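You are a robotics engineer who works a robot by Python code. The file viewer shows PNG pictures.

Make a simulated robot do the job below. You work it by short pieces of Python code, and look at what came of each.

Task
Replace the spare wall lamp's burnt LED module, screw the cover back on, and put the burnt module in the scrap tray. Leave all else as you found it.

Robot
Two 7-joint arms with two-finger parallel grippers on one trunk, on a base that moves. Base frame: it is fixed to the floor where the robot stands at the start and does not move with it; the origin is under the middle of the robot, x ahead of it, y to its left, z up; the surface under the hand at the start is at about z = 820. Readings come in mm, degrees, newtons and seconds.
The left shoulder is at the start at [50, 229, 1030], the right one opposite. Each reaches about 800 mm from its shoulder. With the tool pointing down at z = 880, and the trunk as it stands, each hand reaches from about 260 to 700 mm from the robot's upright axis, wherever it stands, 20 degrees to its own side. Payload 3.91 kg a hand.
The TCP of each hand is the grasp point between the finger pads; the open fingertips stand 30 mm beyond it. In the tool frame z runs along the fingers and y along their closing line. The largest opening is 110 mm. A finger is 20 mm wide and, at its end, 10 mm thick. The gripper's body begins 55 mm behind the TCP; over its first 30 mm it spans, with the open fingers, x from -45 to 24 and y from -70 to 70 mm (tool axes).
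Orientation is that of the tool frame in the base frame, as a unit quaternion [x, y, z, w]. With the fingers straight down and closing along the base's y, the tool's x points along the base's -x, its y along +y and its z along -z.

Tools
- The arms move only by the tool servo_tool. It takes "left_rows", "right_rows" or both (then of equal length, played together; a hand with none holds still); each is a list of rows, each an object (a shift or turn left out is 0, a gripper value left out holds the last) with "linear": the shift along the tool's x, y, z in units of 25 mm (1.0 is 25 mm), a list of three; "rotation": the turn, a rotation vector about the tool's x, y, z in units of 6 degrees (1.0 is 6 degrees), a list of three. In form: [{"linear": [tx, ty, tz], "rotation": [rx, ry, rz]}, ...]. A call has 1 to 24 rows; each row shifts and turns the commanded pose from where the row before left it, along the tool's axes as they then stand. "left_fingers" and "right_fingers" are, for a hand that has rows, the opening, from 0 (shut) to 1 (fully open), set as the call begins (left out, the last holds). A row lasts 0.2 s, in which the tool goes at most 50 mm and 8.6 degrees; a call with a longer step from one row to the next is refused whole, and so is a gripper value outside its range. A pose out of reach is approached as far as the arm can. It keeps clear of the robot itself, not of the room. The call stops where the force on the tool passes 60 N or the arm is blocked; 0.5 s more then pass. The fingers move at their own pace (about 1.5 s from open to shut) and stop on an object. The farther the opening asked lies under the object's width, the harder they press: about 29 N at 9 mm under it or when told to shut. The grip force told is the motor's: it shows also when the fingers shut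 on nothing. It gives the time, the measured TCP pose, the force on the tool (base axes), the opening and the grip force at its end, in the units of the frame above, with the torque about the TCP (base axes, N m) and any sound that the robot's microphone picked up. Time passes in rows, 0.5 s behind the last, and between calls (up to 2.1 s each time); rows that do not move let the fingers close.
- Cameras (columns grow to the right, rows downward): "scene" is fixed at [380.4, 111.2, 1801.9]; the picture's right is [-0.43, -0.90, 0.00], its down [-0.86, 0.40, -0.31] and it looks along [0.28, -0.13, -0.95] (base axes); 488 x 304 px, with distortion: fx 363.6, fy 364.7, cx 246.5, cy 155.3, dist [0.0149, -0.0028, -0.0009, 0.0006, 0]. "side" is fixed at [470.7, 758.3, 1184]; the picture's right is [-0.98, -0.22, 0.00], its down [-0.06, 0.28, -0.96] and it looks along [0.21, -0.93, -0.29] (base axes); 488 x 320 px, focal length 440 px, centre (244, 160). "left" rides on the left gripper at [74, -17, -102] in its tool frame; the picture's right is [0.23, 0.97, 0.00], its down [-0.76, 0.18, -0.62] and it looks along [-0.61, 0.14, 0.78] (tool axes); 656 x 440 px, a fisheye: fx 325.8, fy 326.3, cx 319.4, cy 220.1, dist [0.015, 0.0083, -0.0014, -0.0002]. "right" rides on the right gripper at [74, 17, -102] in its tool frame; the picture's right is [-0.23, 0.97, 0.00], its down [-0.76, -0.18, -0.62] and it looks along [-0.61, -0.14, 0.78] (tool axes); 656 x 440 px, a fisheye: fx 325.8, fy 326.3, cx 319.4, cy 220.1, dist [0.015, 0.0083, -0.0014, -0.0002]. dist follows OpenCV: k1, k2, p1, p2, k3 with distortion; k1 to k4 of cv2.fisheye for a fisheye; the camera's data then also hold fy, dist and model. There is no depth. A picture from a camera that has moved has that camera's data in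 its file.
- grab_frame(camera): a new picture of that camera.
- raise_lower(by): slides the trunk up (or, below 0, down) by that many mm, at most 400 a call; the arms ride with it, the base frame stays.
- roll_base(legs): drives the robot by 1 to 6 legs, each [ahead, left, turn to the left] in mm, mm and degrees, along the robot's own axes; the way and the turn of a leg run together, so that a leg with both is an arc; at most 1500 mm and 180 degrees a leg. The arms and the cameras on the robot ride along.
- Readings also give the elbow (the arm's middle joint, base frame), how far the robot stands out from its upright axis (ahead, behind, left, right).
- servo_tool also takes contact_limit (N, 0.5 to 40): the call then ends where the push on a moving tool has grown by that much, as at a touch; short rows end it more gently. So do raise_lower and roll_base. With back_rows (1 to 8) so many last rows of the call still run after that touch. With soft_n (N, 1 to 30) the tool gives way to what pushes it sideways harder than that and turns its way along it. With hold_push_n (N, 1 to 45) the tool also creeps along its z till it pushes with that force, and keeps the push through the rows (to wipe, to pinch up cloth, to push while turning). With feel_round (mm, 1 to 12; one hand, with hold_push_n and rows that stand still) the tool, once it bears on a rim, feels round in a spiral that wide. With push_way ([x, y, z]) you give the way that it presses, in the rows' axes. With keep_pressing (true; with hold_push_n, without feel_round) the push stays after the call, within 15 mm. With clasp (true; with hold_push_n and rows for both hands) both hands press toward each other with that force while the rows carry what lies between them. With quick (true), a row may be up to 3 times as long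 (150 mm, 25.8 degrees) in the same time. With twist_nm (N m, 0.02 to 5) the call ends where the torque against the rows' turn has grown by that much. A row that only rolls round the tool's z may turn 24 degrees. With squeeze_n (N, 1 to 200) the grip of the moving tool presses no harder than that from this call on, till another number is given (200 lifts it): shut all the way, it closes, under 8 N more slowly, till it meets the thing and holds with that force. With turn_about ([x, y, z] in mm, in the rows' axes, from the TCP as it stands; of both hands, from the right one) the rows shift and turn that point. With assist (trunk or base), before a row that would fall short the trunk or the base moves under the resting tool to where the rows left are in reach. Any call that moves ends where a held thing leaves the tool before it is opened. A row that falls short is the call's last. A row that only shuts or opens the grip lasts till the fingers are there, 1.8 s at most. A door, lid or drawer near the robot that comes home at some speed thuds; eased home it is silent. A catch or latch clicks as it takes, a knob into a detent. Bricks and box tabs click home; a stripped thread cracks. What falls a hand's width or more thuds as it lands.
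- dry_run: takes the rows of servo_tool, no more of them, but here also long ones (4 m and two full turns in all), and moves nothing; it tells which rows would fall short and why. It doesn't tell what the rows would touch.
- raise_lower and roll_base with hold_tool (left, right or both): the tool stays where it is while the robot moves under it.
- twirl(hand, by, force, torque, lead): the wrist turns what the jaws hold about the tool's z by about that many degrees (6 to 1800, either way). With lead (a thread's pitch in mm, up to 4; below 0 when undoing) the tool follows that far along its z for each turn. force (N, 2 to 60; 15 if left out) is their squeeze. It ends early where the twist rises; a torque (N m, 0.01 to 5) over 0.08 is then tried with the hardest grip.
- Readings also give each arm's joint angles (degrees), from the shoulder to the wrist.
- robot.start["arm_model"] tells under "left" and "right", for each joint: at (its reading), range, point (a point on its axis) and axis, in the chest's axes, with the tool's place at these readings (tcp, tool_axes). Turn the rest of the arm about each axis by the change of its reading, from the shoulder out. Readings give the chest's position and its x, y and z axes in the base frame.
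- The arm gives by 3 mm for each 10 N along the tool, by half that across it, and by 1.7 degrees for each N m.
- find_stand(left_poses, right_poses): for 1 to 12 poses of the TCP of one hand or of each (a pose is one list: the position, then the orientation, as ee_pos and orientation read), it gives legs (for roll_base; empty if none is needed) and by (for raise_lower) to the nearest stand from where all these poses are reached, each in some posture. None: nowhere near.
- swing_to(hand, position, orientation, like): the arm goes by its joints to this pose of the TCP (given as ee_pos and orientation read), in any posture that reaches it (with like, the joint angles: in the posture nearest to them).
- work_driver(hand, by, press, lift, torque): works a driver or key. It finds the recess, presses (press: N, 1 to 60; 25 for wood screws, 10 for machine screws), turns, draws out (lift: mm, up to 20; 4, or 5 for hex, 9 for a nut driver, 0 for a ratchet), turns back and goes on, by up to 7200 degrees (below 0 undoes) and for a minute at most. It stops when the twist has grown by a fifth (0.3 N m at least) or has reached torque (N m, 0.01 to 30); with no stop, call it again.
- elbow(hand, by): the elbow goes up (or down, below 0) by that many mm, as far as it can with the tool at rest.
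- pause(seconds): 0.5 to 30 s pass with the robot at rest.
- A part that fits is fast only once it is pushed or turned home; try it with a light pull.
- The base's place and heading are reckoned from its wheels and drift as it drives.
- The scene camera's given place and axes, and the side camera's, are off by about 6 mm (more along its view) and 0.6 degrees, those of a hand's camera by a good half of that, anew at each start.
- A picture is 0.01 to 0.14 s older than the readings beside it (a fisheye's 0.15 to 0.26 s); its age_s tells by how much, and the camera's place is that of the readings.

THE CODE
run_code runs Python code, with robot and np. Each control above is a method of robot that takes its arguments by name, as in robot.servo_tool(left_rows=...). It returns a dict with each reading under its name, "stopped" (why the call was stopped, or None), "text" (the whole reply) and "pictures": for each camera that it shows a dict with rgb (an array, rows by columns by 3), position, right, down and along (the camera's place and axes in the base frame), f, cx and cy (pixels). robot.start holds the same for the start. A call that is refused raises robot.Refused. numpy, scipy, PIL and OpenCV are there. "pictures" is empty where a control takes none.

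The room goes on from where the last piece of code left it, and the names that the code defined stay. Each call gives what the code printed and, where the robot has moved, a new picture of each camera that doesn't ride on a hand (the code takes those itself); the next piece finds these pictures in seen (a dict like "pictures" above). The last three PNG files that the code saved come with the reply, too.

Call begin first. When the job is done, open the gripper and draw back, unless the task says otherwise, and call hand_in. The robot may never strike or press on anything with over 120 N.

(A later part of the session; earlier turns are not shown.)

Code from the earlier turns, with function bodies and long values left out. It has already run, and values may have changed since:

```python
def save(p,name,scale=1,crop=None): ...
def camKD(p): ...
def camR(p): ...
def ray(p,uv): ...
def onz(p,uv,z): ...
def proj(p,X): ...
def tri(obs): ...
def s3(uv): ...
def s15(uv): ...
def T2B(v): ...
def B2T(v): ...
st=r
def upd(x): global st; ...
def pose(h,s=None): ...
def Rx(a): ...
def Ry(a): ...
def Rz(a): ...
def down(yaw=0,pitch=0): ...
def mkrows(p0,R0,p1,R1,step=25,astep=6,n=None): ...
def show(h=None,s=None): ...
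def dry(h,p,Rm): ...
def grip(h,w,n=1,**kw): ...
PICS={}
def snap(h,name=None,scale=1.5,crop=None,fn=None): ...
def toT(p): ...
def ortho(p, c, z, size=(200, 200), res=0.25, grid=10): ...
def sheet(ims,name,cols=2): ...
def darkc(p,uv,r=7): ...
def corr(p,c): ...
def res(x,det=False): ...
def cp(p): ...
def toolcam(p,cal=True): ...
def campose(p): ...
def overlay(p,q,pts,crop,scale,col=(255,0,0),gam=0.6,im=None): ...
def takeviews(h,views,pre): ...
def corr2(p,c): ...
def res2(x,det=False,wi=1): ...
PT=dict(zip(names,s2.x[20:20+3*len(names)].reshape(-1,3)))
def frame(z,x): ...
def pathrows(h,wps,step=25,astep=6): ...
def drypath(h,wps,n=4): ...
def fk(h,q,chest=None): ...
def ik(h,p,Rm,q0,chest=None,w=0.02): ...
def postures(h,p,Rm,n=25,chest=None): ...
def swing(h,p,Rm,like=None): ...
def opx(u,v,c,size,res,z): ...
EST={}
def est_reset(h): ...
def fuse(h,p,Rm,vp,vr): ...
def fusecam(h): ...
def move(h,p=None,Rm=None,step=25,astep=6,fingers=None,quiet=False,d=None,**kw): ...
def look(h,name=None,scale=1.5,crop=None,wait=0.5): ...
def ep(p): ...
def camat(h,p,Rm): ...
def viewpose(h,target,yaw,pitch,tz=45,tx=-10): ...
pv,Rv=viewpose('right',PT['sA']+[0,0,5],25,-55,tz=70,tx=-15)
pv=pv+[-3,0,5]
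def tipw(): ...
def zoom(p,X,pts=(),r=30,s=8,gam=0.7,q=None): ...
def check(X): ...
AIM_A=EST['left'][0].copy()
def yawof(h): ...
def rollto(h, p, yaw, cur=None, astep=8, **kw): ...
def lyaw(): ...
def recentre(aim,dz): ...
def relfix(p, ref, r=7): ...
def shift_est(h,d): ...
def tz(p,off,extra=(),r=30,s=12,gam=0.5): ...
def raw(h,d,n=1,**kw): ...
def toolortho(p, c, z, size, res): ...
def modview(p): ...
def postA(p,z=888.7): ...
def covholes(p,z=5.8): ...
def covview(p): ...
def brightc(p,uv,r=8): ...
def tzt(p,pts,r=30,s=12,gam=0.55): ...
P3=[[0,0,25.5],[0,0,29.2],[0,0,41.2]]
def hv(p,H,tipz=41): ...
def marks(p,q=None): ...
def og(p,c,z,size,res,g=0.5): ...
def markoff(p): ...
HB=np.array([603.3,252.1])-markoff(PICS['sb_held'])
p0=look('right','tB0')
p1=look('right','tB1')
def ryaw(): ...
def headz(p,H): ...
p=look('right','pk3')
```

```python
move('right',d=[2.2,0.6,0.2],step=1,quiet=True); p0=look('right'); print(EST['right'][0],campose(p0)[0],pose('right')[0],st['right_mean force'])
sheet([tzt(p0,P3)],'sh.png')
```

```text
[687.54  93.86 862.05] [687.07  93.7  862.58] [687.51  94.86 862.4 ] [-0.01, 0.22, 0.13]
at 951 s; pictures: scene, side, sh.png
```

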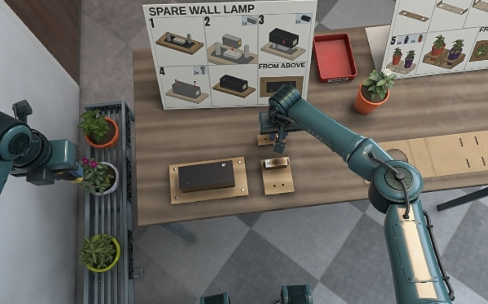

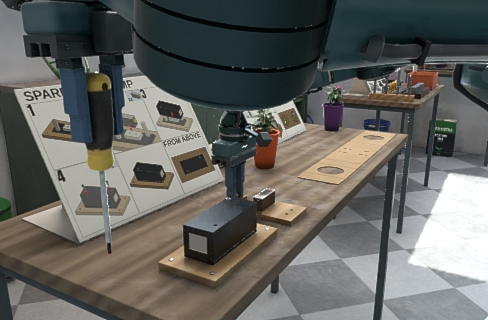

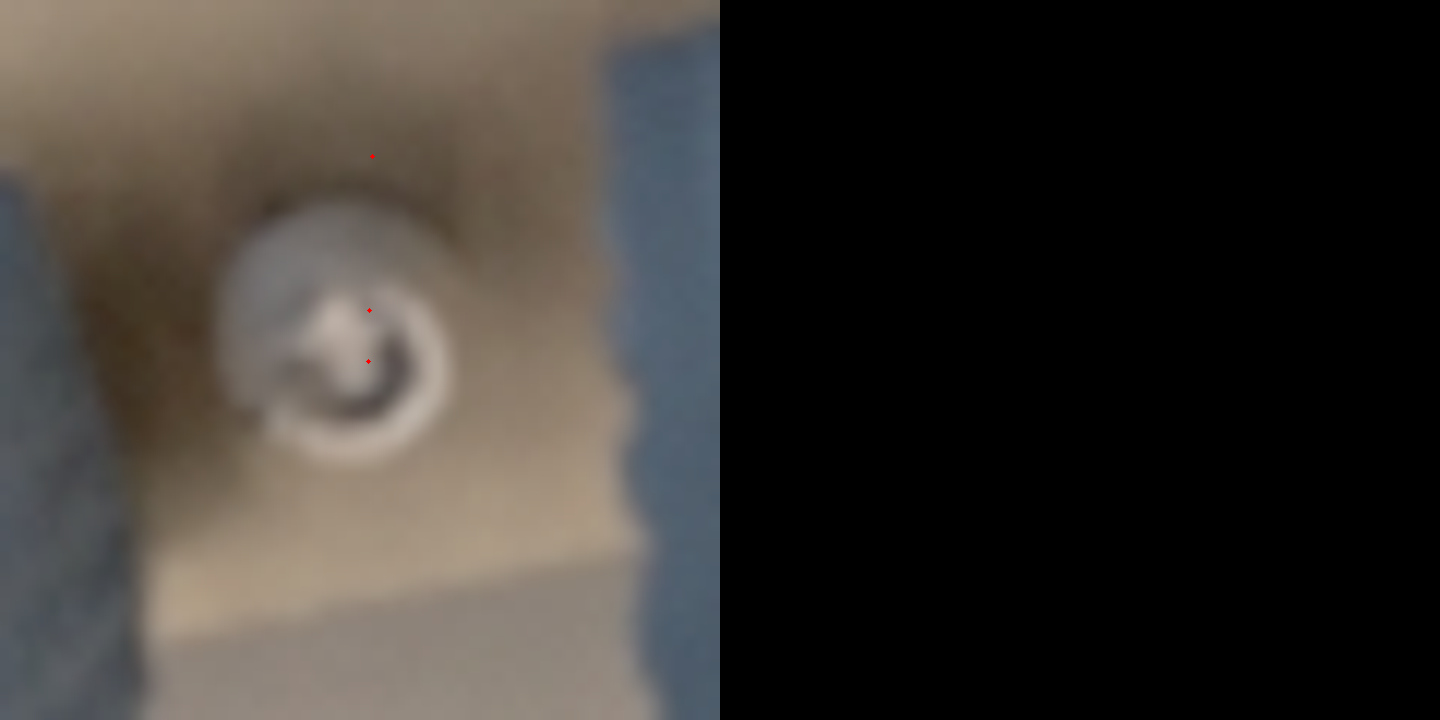

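```python
move('right',d=[0,-0.4,0],quiet=True)
grip('right',0,n=5,squeeze_n=18); p1=look('right'); print(st['right_mean force'])
move('right',d=[0,0,14],step=1.5,quiet=True,contact_limit=6); p2=look('right','pk4'); show('right')
sheet([tzt(x,P3) for x in (p2,PICS['pk2'])],'sh.png')
move('right',d=[0,0,80],step=15,quiet=True)
move('right',[565.5,347.3,955],down(0),step=15,quiet=True); look('right')
move('right',[565.5,347.3,948],down(0),step=4,quiet=True); p0=look('right','iA0')
def satc(p,uv,r=9):
    a=np.asarray(p['rgb']).astype(float); s=(a[...,0]-a[...,2])/(a.sum(2)+1); q=dict(p); q['rgb']=np.dstack([s]*3); return darkc(q,uv,r)
def marksA(p):
    q=ep(p); return {n:np.round(onz(q,satc(p,proj(q,PT[n])),PT[n][2])-PT[n],2)[:2].tolist() for n in ('wNL','wFL','wNR')}
for k in ('sa_held','iA0'): print(k,PICS[k]['est'][0],marksA(PICS[k]))
sheet([og(PICS[k],(572,340),891.5,(60,70),0.1,0.45) for k in ('sa_held','iA0')],'sh2.png',2)
```

```text
right t 953.5 p [688.07  94.42 863.7 ] z [0.005, -0.003, -1.0] y [-0.004, 1.0, -0.003] F [ 0.09 -0.28  0.6 ] T [-0.   -0.03  0.04] w 8.0 g 21.4 q [78, 11, -98, 49, -93, 74, -141]
  > left_mean force: [-0.21, -0.22, -0.67]
  > right_mean force: [0.01, -0.03, 0.0]
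  > right joints allow a turn about the tool's z of: [310.0, -30.0]
[-0.01, -0.16, -0.2]
right t 956.8 p [687.44  92.84 877.6 ] z [0.005, -0.003, -1.0] y [-0.002, 1.0, -0.003] F [ 0.16 -0.79 -0.6 ] T [-0.   -0.02  0.03] w 8.0 g 21.4 q [79, 12, -97, 51, -93, 76, -140]
  > left_mean force: [0.5, 0.06, -0.76]
  > right_mean force: [-0.4, -0.16, 0.13]
sa_held [564.9  346.71 949.71] {'wNL': [-0.17, 1.68], 'wFL': [0.16, 0.75], 'wNR': [0.75, 0.46]}
iA0 [565.47 347.9  947.73] {'wNL': [-0.55, 0.55], 'wFL': [-0.21, -0.63], 'wNR': [-0.0, -0.13]}
at 964 s; pictures: scene, side, sh.png, iA0.png, sh2.png
```

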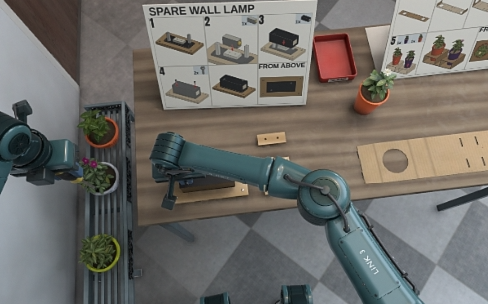

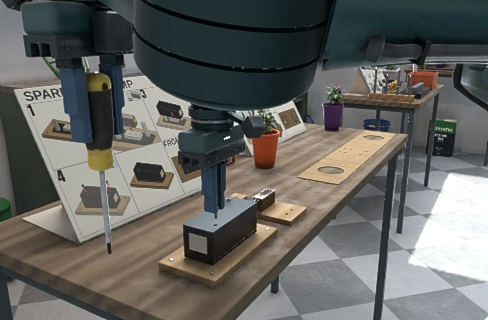

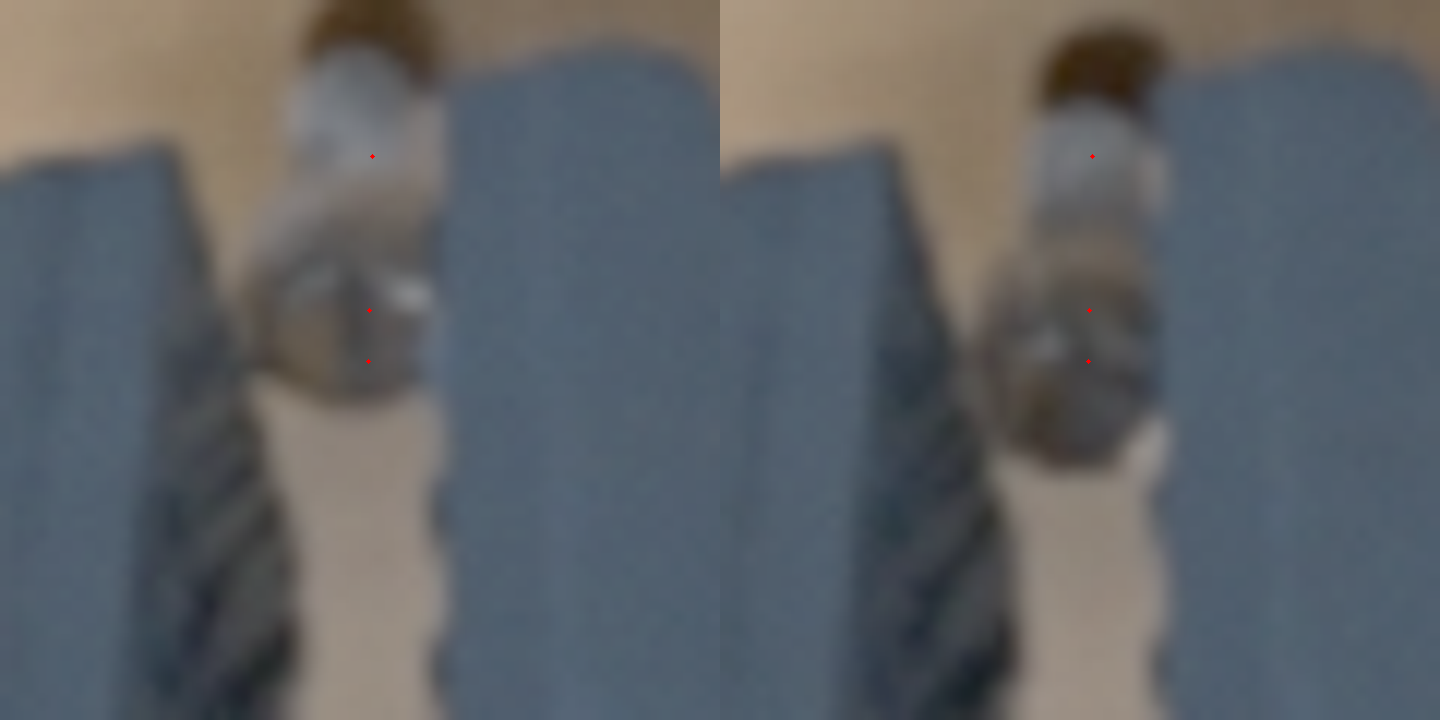

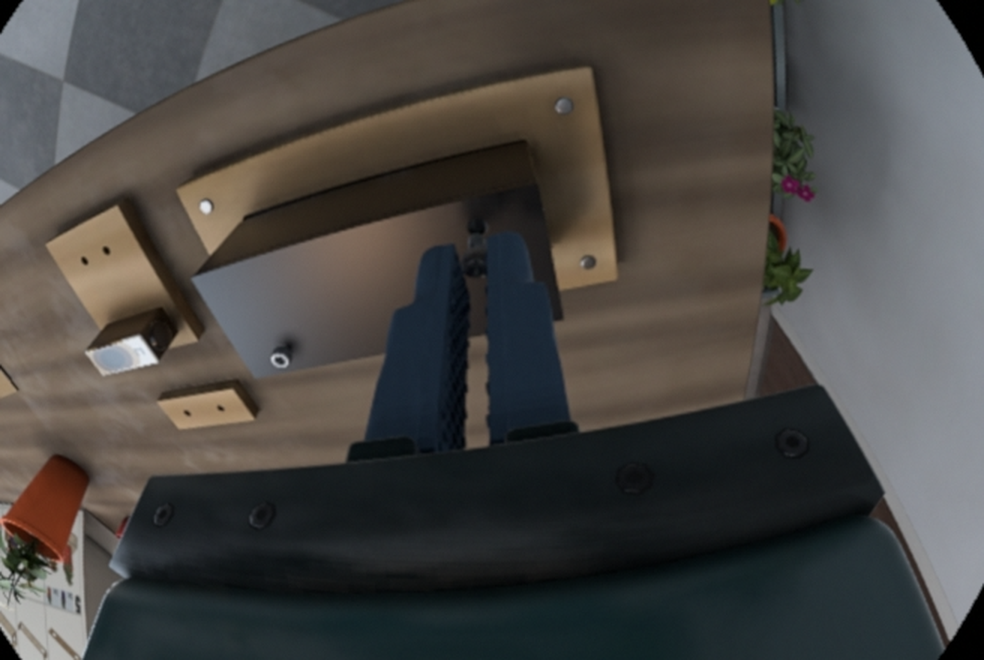

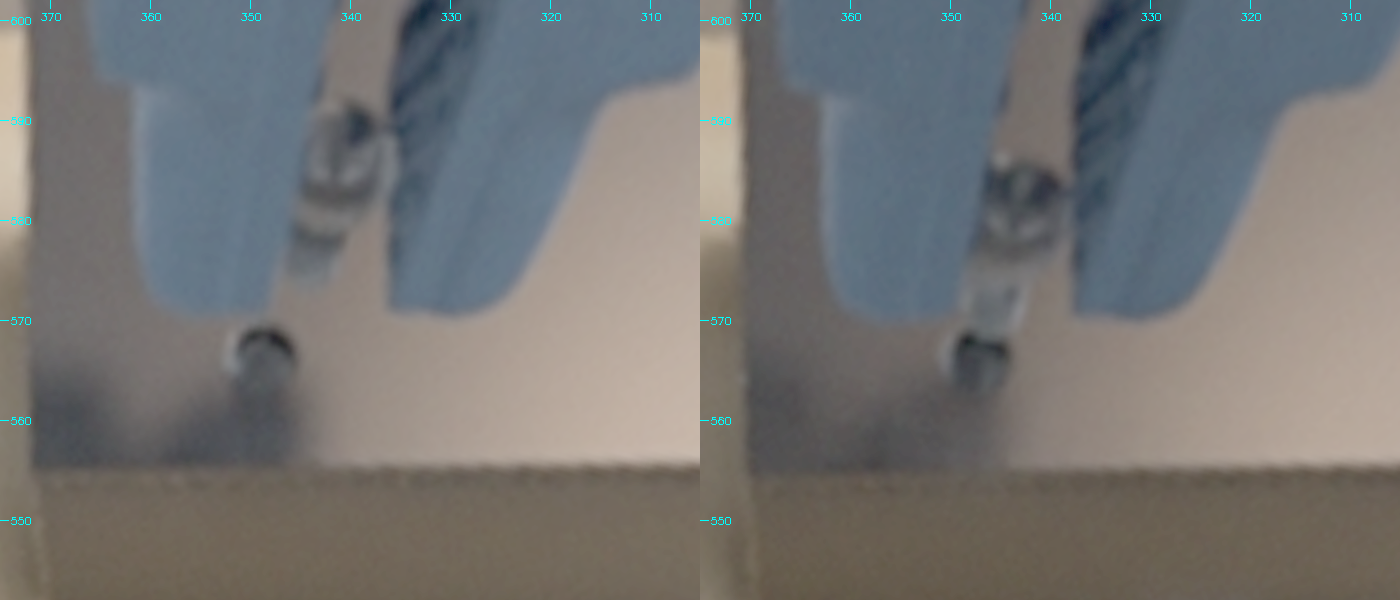

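```python
ps=snap('side')
sheet([zoom(ps,[565.5,347.3,905],r=22,s=16,q=ps),hv(PICS['iA0'],None)],'sh.png')
```

```text
at 964 s; pictures: sh.png
```

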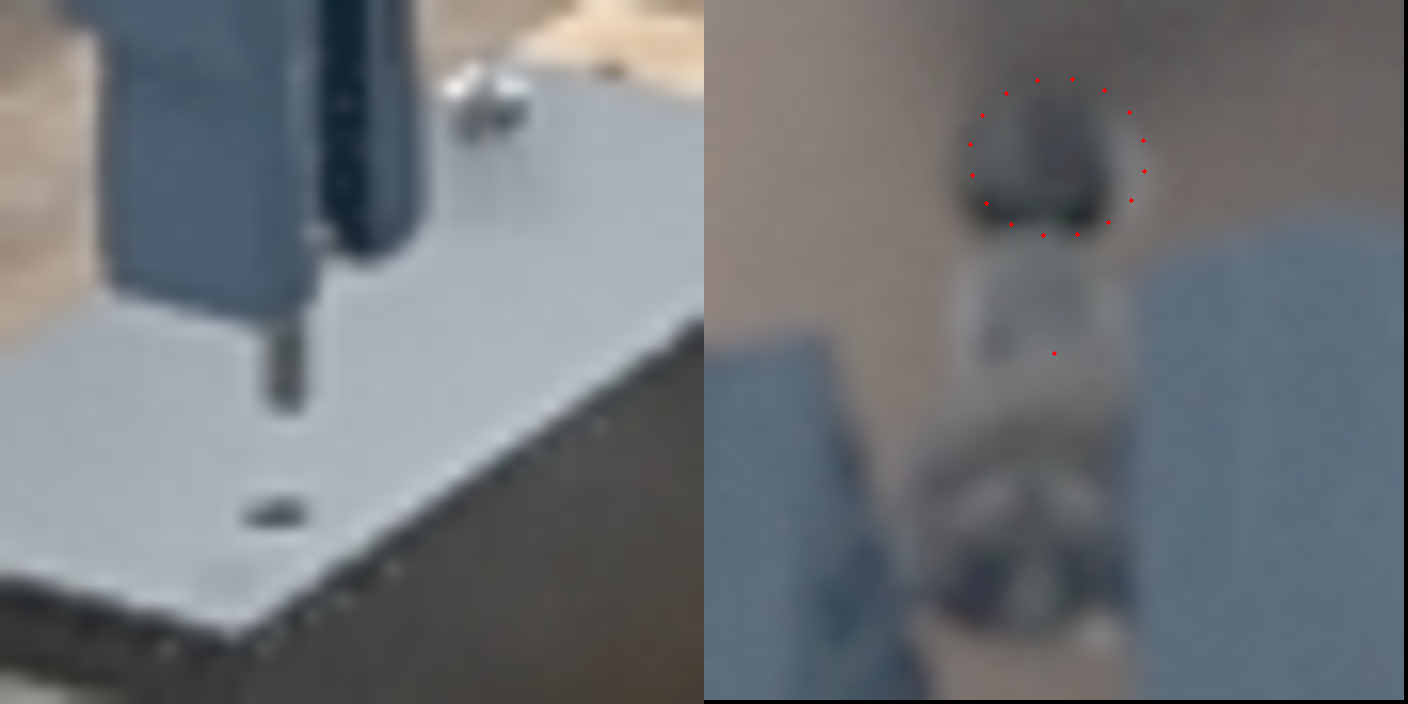

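```python
move('right',d=[2.0,-0.4,-8.5],step=2,quiet=True); p=look('right','iA1'); ps=snap('side')
print(EST['right'][0],marksA(p))
def hv2(p,off):
    t=p['est'][0]+p['est'][1]@np.array(off); below=np.r_[t[:2],891.5]
    circ=[below+3.25*np.array([np.cos(a),np.sin(a),0]) for a in np.linspace(0,2*np.pi,16,endpoint=False)]
    return zoom(p,t,[t]+circ,r=25,s=14,gam=0.45)
sheet([zoom(ps,[565.5,347.3,900],r=22,s=16,q=ps),hv2(p,[1.8,0,44])],'sh.png')
```

```text
[567.41 347.66 939.01] {'wNL': [-1.18, 0.43], 'wFL': [-0.9, -0.57], 'wNR': [-0.55, -0.53]}
at 966 s; pictures: scene, side, iA1.png, sh.png
```

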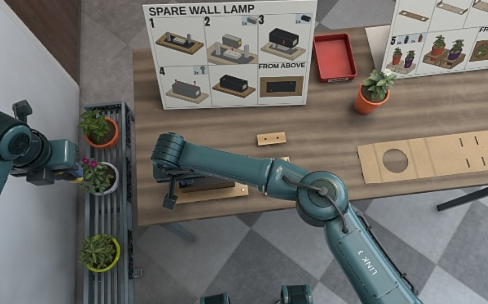

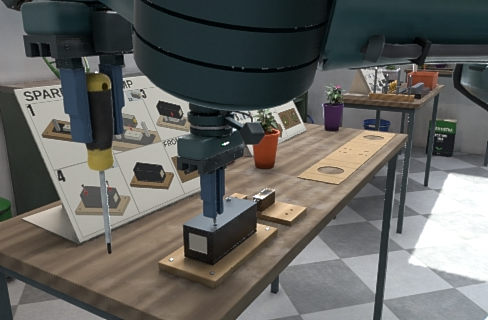

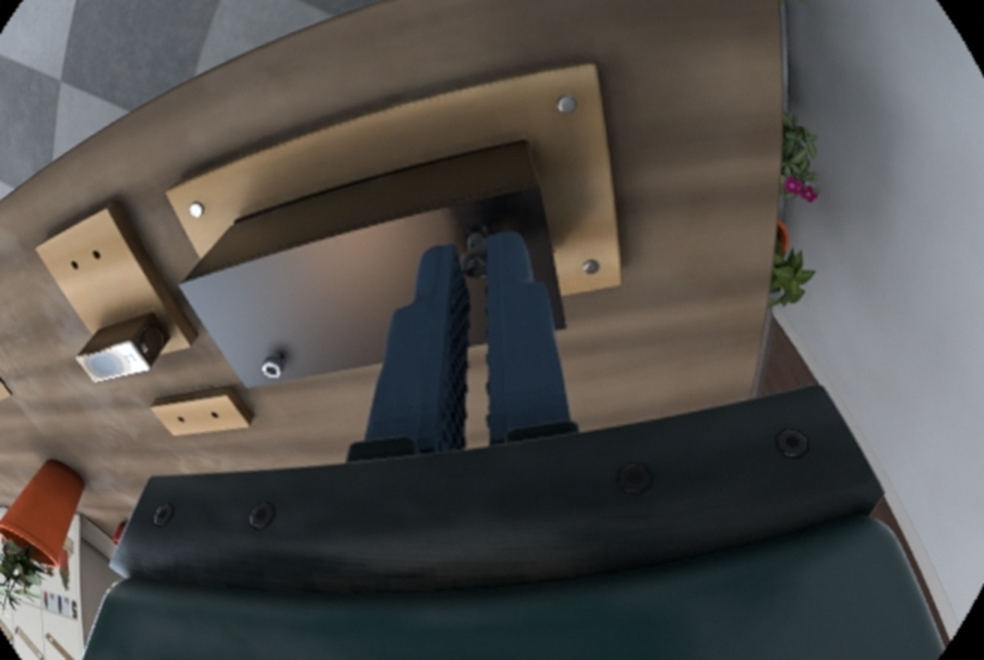

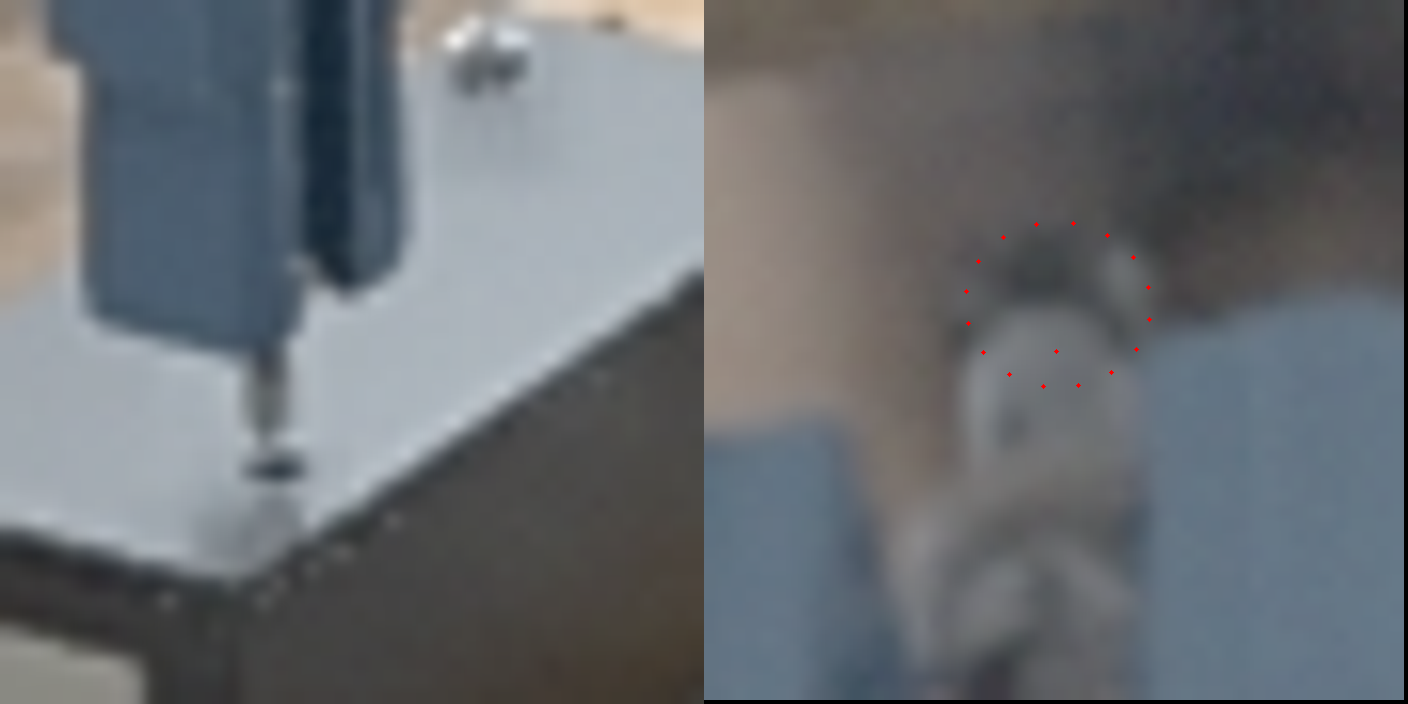

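```python
F=raw('right',[-0.5,0.1,-1.0],2)
for i in range(16):
    F=raw('right',[0,0,-0.8],2)
    if F[2]>1.7 or np.hypot(F[0],F[1])>3 or st['stopped']: break
p=look('right','iA2'); ps=snap('side'); print(campose(p)[0],marksA(p),st['right_mean force'])
sheet([zoom(ps,[565.5,347.3,900],r=22,s=16,q=ps),tzt(p,P3)],'sh.png')
```

```text
cmd [566.91 347.76 938.01] meas [569.77 348.36 937.  ] F [-0.23  0.22 -0.43] T [ 0.01  0.   -0.02] w 8.0 []
cmd [566.91 347.76 937.21] meas [569.61 348.52 937.1 ] F [-0.01  0.01 -0.24] T [-0.01  0.02  0.02] w 8.0 []
cmd [566.91 347.76 936.41] meas [567.33 347.13 936.9 ] F [ 0.05 -0.21  0.28] T [ 0.01 -0.04  0.01] w 8.0 []
cmd [566.91 347.76 935.61] meas [566.13 347.57 936.  ] F [-0.21  0.25  0.21] T [-0.02 -0.02  0.  ] w 8.0 []
cmd [566.91 347.76 934.81] meas [567.27 347.63 935.5 ] F [0.13 0.57 0.43] T [ 0.03 -0.01 -0.02] w 8.0 []
cmd [566.91 347.76 934.01] meas [568.54 347.31 936.5 ] F [ 0.24  0.01 -0.02] T [0.01 0.   0.01] w 8.0 []
cmd [566.91 347.76 933.21] meas [567.08 349.15 933.4 ] F [ 0.    0.16 -0.14] T [-0.01 -0.01  0.  ] w 8.0 []
cmd [566.91 347.76 932.41] meas [567.68 347.35 931.4 ] F [ 0.04 -0.24  0.21] T [ 0.04 -0.02  0.  ] w 8.0 []
cmd [566.91 347.76 931.61] meas [566.67 346.59 931.  ] F [ 0.22 -0.66  0.11] T [-0.02 -0.01  0.  ] w 8.0 []
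cmd [566.91 347.76 930.81] meas [568.79 348.77 930.1 ] F [-0.32 -0.11  0.29] T [-0.02  0.02 -0.02] w 8.0 []
cmd [566.91 347.76 930.01] meas [568.13 347.28 931.1 ] F [-0.22  0.01 -0.19] T [ 0.   -0.01  0.02] w 8.0 []
cmd [566.91 347.76 929.21] meas [566.51 348.01 929.6 ] F [ 0.04 -0.08  0.06] T [0.   0.02 0.03] w 8.0 []
cmd [566.91 347.76 928.41] meas [566.64 349.21 930.5 ] F [-0.38 -0.09 -0.39] T [-0.   -0.02 -0.02] w 8.0 []
cmd [566.91 347.76 927.61] meas [566.7  348.71 927.1 ] F [-0.07  0.27 -0.36] T [-0.    0.01  0.02] w 8.0 []
cmd [566.91 347.76 926.81] meas [566.58 348.14 928.1 ] F [0.1  0.51 0.17] T [ 0.   -0.01 -0.01] w 8.0 []
cmd [566.91 347.76 926.01] meas [567.34 348.07 926.  ] F [0.17 1.01 0.83] T [0.04 0.03 0.  ] w 8.0 []
cmd [566.91 347.76 925.21] meas [567.34 348.07 925.9 ] F [-0.7   0.29  2.7 ] T [0.01 0.06 0.02] w 8.0 []
[566.9  347.91 925.21] {'wNL': [-0.97, -0.03], 'wFL': [-1.4, -1.18], 'wNR': [-0.43, -0.25]} [-0.13, 0.4, 2.51]
at 982 s; pictures: scene, side, iA2.png, sh.png
```

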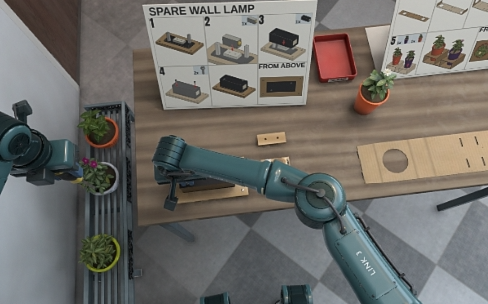

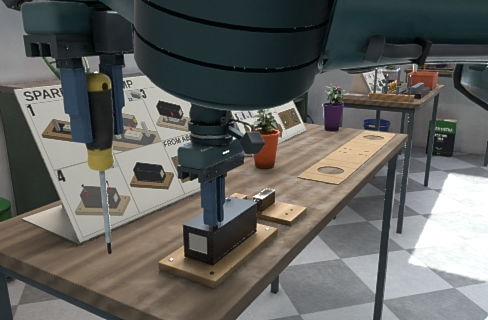

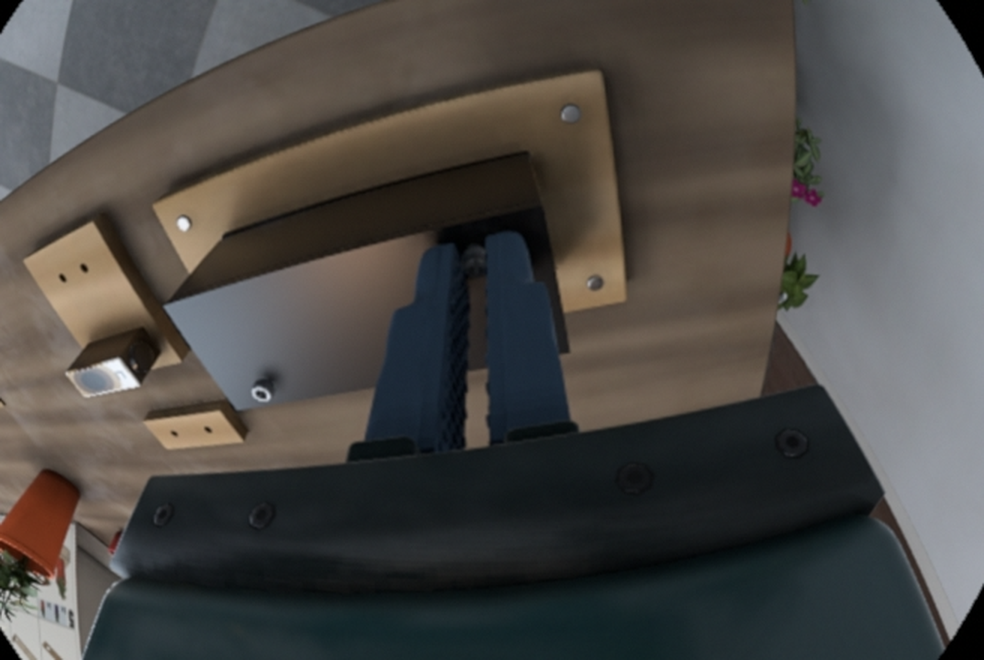

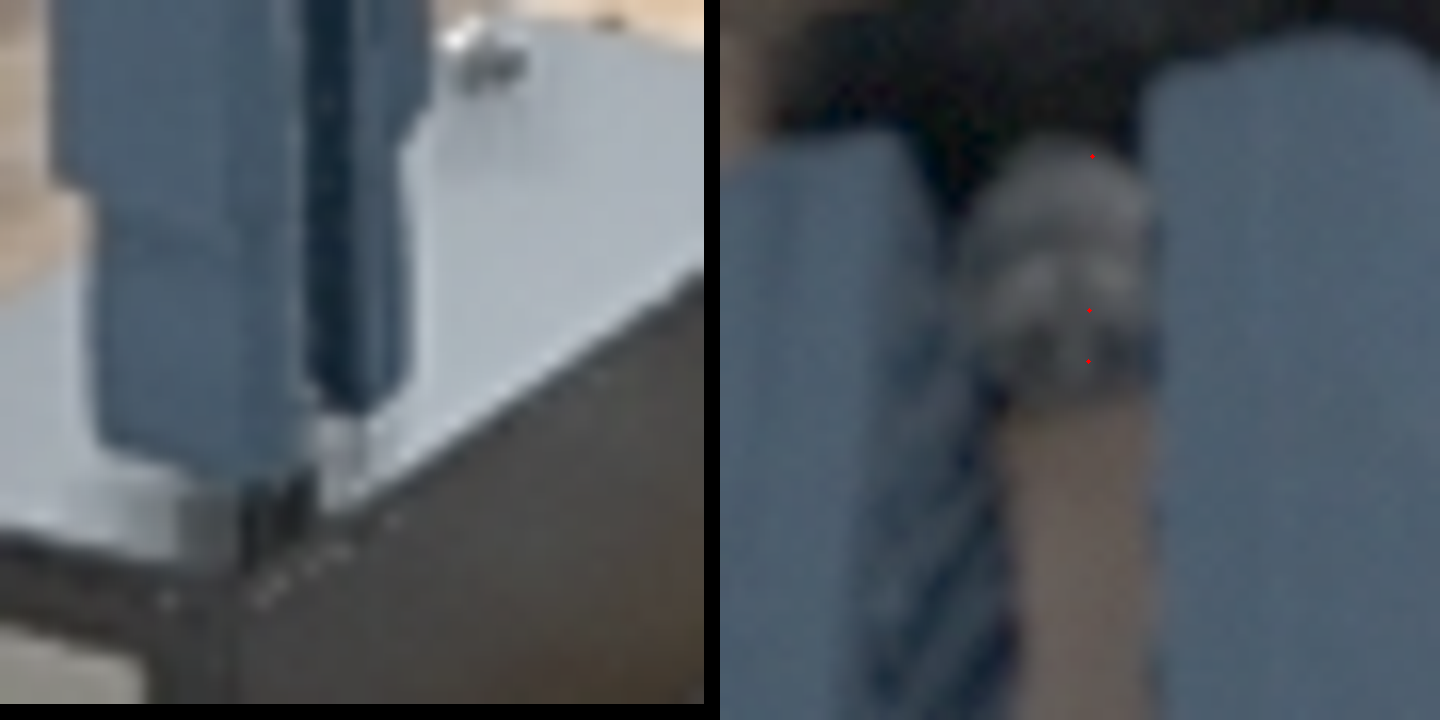

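```python
F=raw('right',[0,0,0.6],2)
grip('right',16,n=3); est_reset('right'); p0=look('right'); print(EST['right'][0])
move('right',d=[-1.6,-0.2,-0.6],quiet=True); p1=look('right','tA0'); print(EST['right'][0])
sheet([tzt(p0,P3),tzt(p1,P3)],'sh.png')
```

```text
cmd [566.91 347.79 925.81] meas [567.43 348.11 925.9 ] F [-2.69  1.39  0.31] T [0.04 0.08 0.02] w 8.0 []
right t 983.9 p [567.65 347.76 925.6 ] z [0.005, -0.003, -1.0] y [0.0, 1.0, -0.003] F [ 0.92  0.73 -0.9 ] T [-0.02  0.02  0.  ] w 16.0 g 0.0 q [82, -17, -97, 50, -93, 82, -112]
  > left_mean force: [-0.26, 0.28, -0.76]
  > right_mean force: [-0.56, 0.24, -0.14]
  > right joints allow a turn about the tool's z of: [280.0, -60.0]
[567.56 347.96 926.31]
[565.98 347.47 925.61]
at 986 s; pictures: scene, side, tA0.png, sh.png
```

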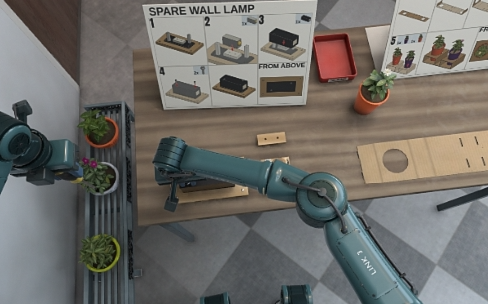

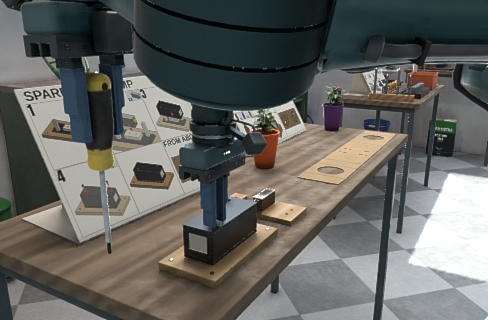

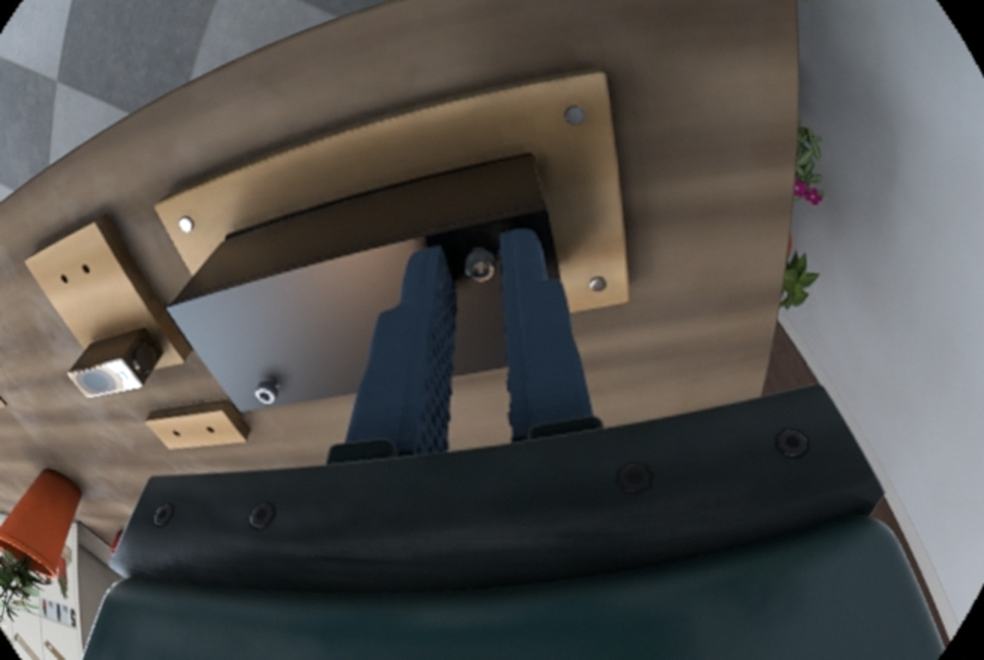

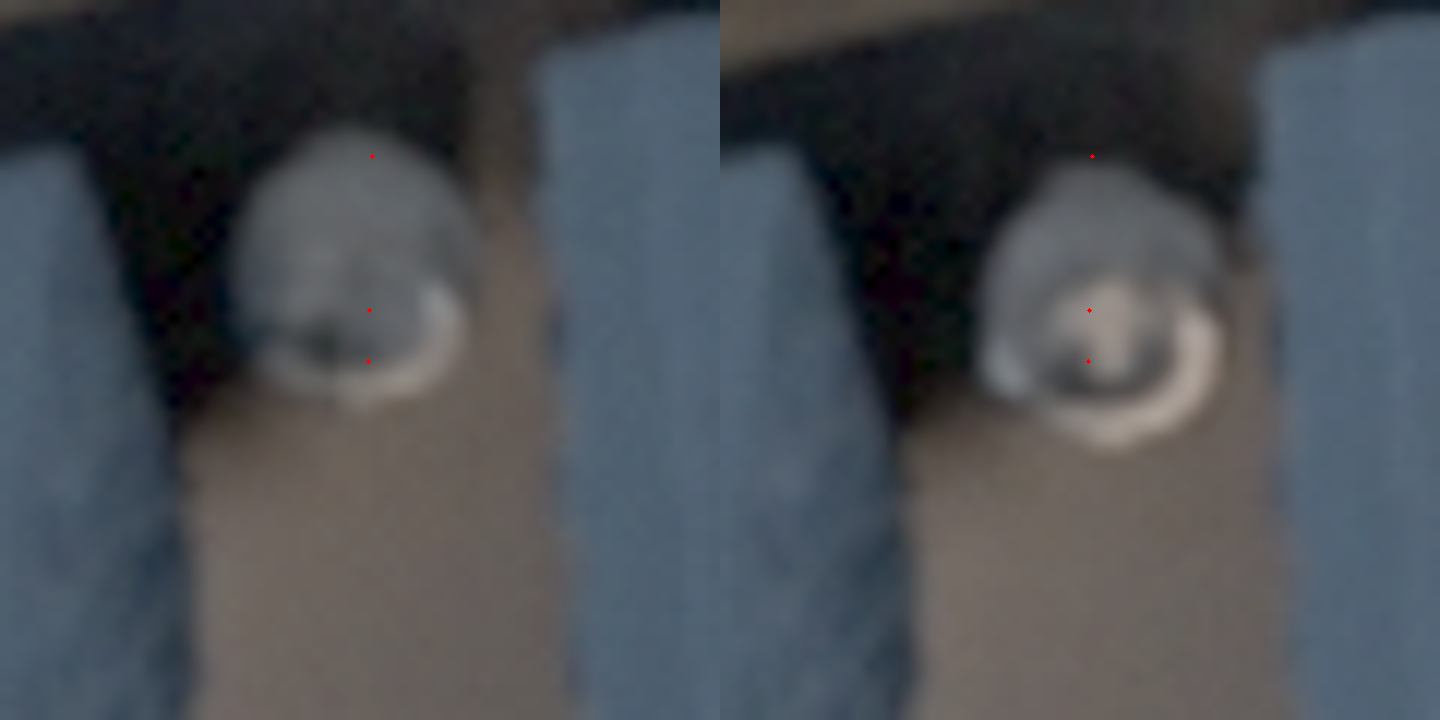

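```python
move('right',d=[-0.1,0.6,-0.3],quiet=True)
upd(robot.twirl(hand='right',by=900,force=15,lead=0.8,torque=0.06)); show('right'); est_reset('right')
p1=look('right','tA1'); print(EST['right'][0])
move('right',d=[0,0,15],step=3,quiet=True)
rollto('right',[565.8,347.4,940],0,ryaw())
p2=look('right','tA2'); ps=snap('side')
sheet([tzt(p1,P3),zoom(ps,[580,310,897],r=30,s=12,q=ps)],'sh.png')
```

```text
right t 1030.4 p [564.33 347.92 923.8 ] z [0.011, 0.006, -1.0] y [-0.014, -1.0, -0.006] F [ 0.32 -0.    0.2 ] T [ 0.01 -0.02 -0.04] w 14.9 g 0.0 q [83, -17, -99, 51, -92, 80, 70]
  > left_mean force: [-0.24, 0.04, -0.78]
  > right_mean force: [-0.02, 0.13, 0.16]
  > fingers rolled: 900.0
  > strokes: 6
[564.61 348.08 923.2 ]
right t 1037.9 p [566.45 347.25 941.5 ] z [0.0, -0.002, -1.0] y [-0.002, 1.0, -0.002] F [-0.57 -0.19  0.  ] T [ 0.05  0.01 -0.04] w 14.9 g 0.0 q [85, -17, -98, 51, -90, 82, -112]
  > right joints allow a turn about the tool's z of: [280.0, -60.0]
   est [565.92 347.37 940.28]
at 1038 s; pictures: scene, side, tA1.png, tA2.png, sh.png
```

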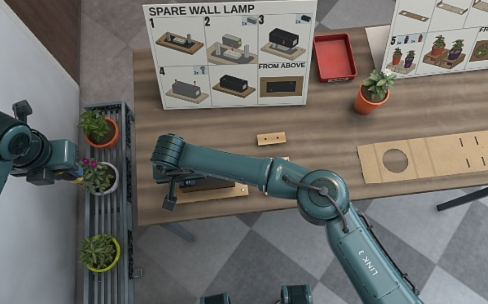

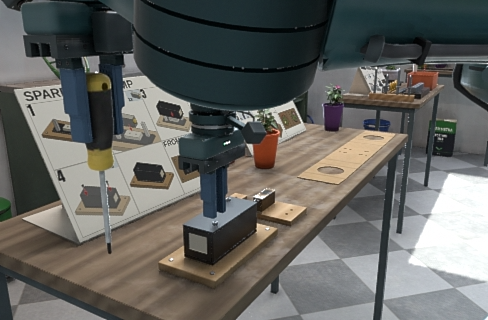

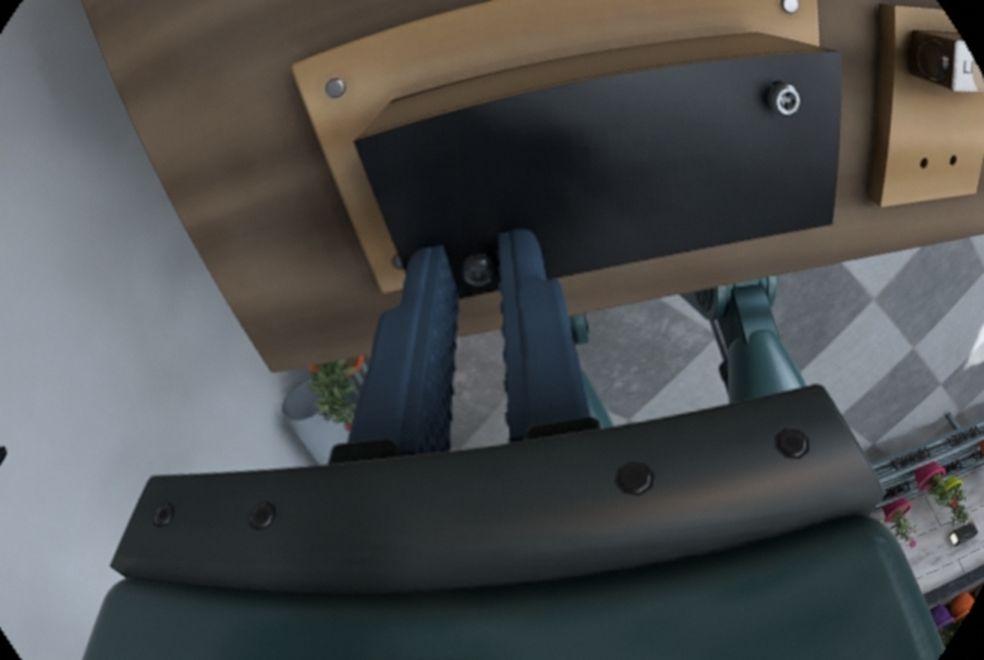

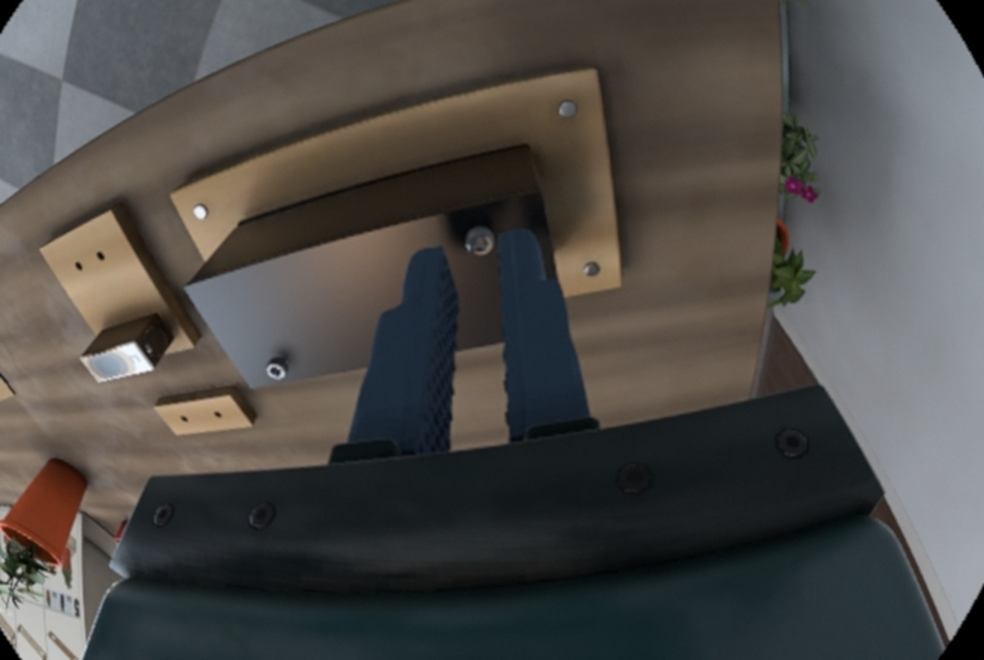

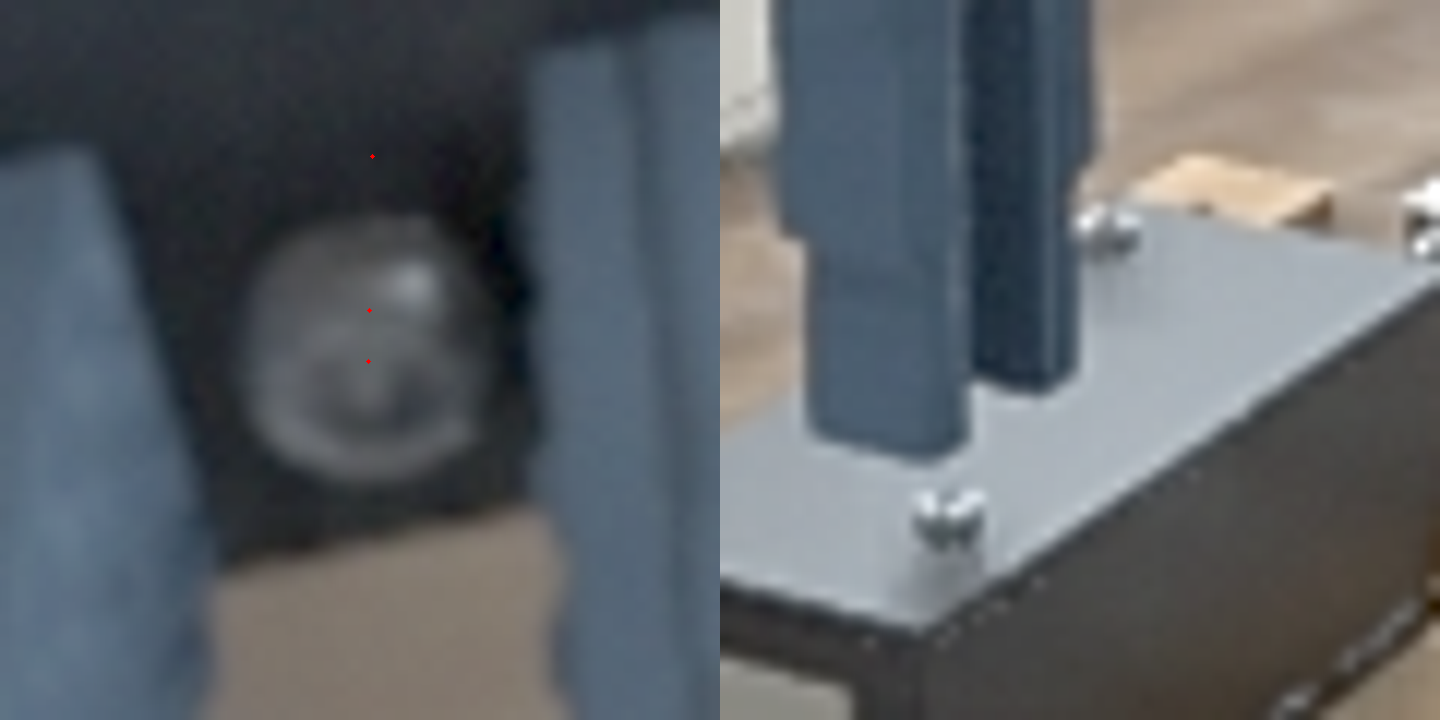

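```python
move('right',[520,330,975],down(0),quiet=True,fingers=1)
move('right',pv+[-10,0,20],Rv,quiet=True); move('right',pv,Rv,step=10)
upd(robot.raise_lower(by=50,hold_tool='both')); est_reset('left'); est_reset('right'); look('left'); look('right'); show()
move('left',AIM_A+[0,0,40],down(180),step=20,quiet=True); look('left')
move('left',AIM_A+[0,0,12],down(180),step=8,quiet=True); look('left')
move('left',AIM_A+[-0.3,0,3],down(180),step=4)
pl,pr,ps=check(PT['sA']); PICS['A4']=pr
```

```text
right t 1042.9 p [504.45 319.46 931.9 ] z [0.74, 0.345, -0.577] y [-0.424, 0.906, -0.002] F [0.25 1.14 0.5 ] T [-0.03 -0.02 -0.01] w 110.1 g 0.1 q [91, -5, -122, 108, -159, 74, -64]
  > right joints allow a turn about the tool's z of: [240.0, -130.0]
   est [503.29 319.54 932.54]
left t 1045.4 p [ 561.27  562.42 1109.7 ] z [-0.003, -0.005, -1.0] y [0.002, -1.0, 0.005] F [0.19 0.06 0.1 ] T [ 0.03 -0.01  0.  ] w 32.4 g 29.2 q [80, 64, -69, 96, 87, -102, -149]
right t 1045.4 p [504.77 319.46 932.1 ] z [0.741, 0.343, -0.577] y [-0.421, 0.907, -0.003] F [-0.57  0.13 -0.6 ] T [-0.03  0.03  0.04] w 110.1 g 0.1 q [85, -8, -128, 102, -164, 71, -60]
  > left_mean force: [-0.45, 0.13, -0.48]
  > right_mean force: [0.11, 0.02, -0.23]
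left t 1051.1 p [ 565.63  345.61 1070.5 ] z [-0.001, 0.004, -1.0] y [0.004, -1.0, -0.004] F [-0.82  0.25 -1.3 ] T [0. 0. 0.] w 32.4 g 28.8 q [82, 37, -78, 100, 85, -98, -118]
  > left joints allow a turn about the tool's z of: [50.0, -290.0]
   est [ 564.76  347.16 1070.25]
tip [564.51 347.27 903.86]
at 1052 s; pictures: scene, side, sh.png
```

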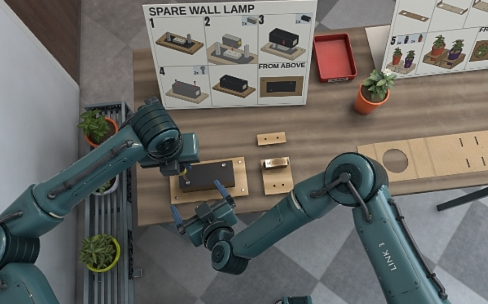

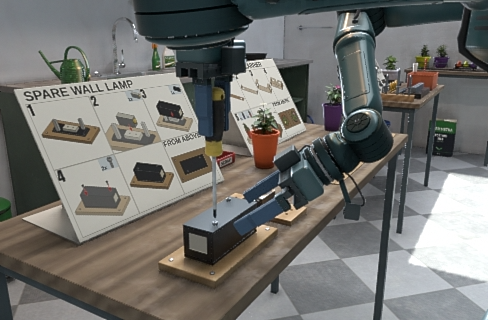

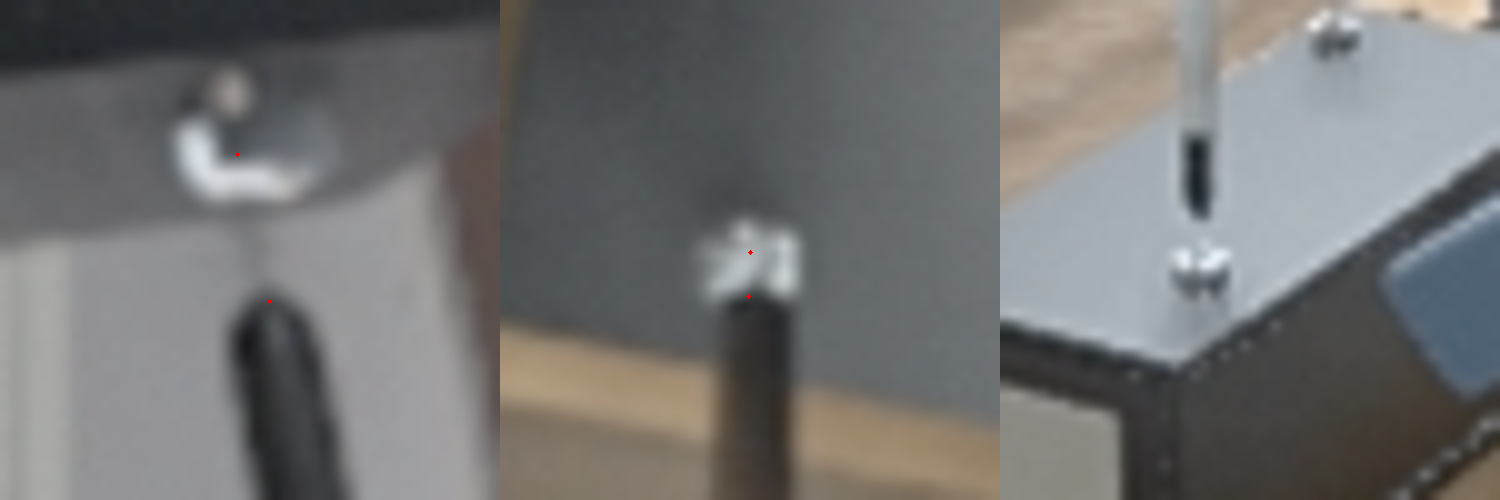

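```python
move('left',d=[0.2,0.4,-1],quiet=True)
upd(robot.work_driver(hand='left',by=1500,press=10,lift=4,torque=1.0)); show('left'); est_reset('left')
pl,pr,ps=check(PT['sA']); PICS['A5']=pr
```

```text
left t 1112.4 p [ 564.52  347.35 1065.3 ] z [-0.011, 0.005, -1.0] y [-0.094, -0.996, -0.004] F [ 0.35  0.22 -1.6 ] T [-0.01  0.02 -0.02] w 32.2 g 29.0 q [79, 36, -74, 99, 83, -101, -124]
  > turned: 817.0
tip [563.07 348.48 898.86]
at 1113 s; pictures: scene, side, sh.png
```

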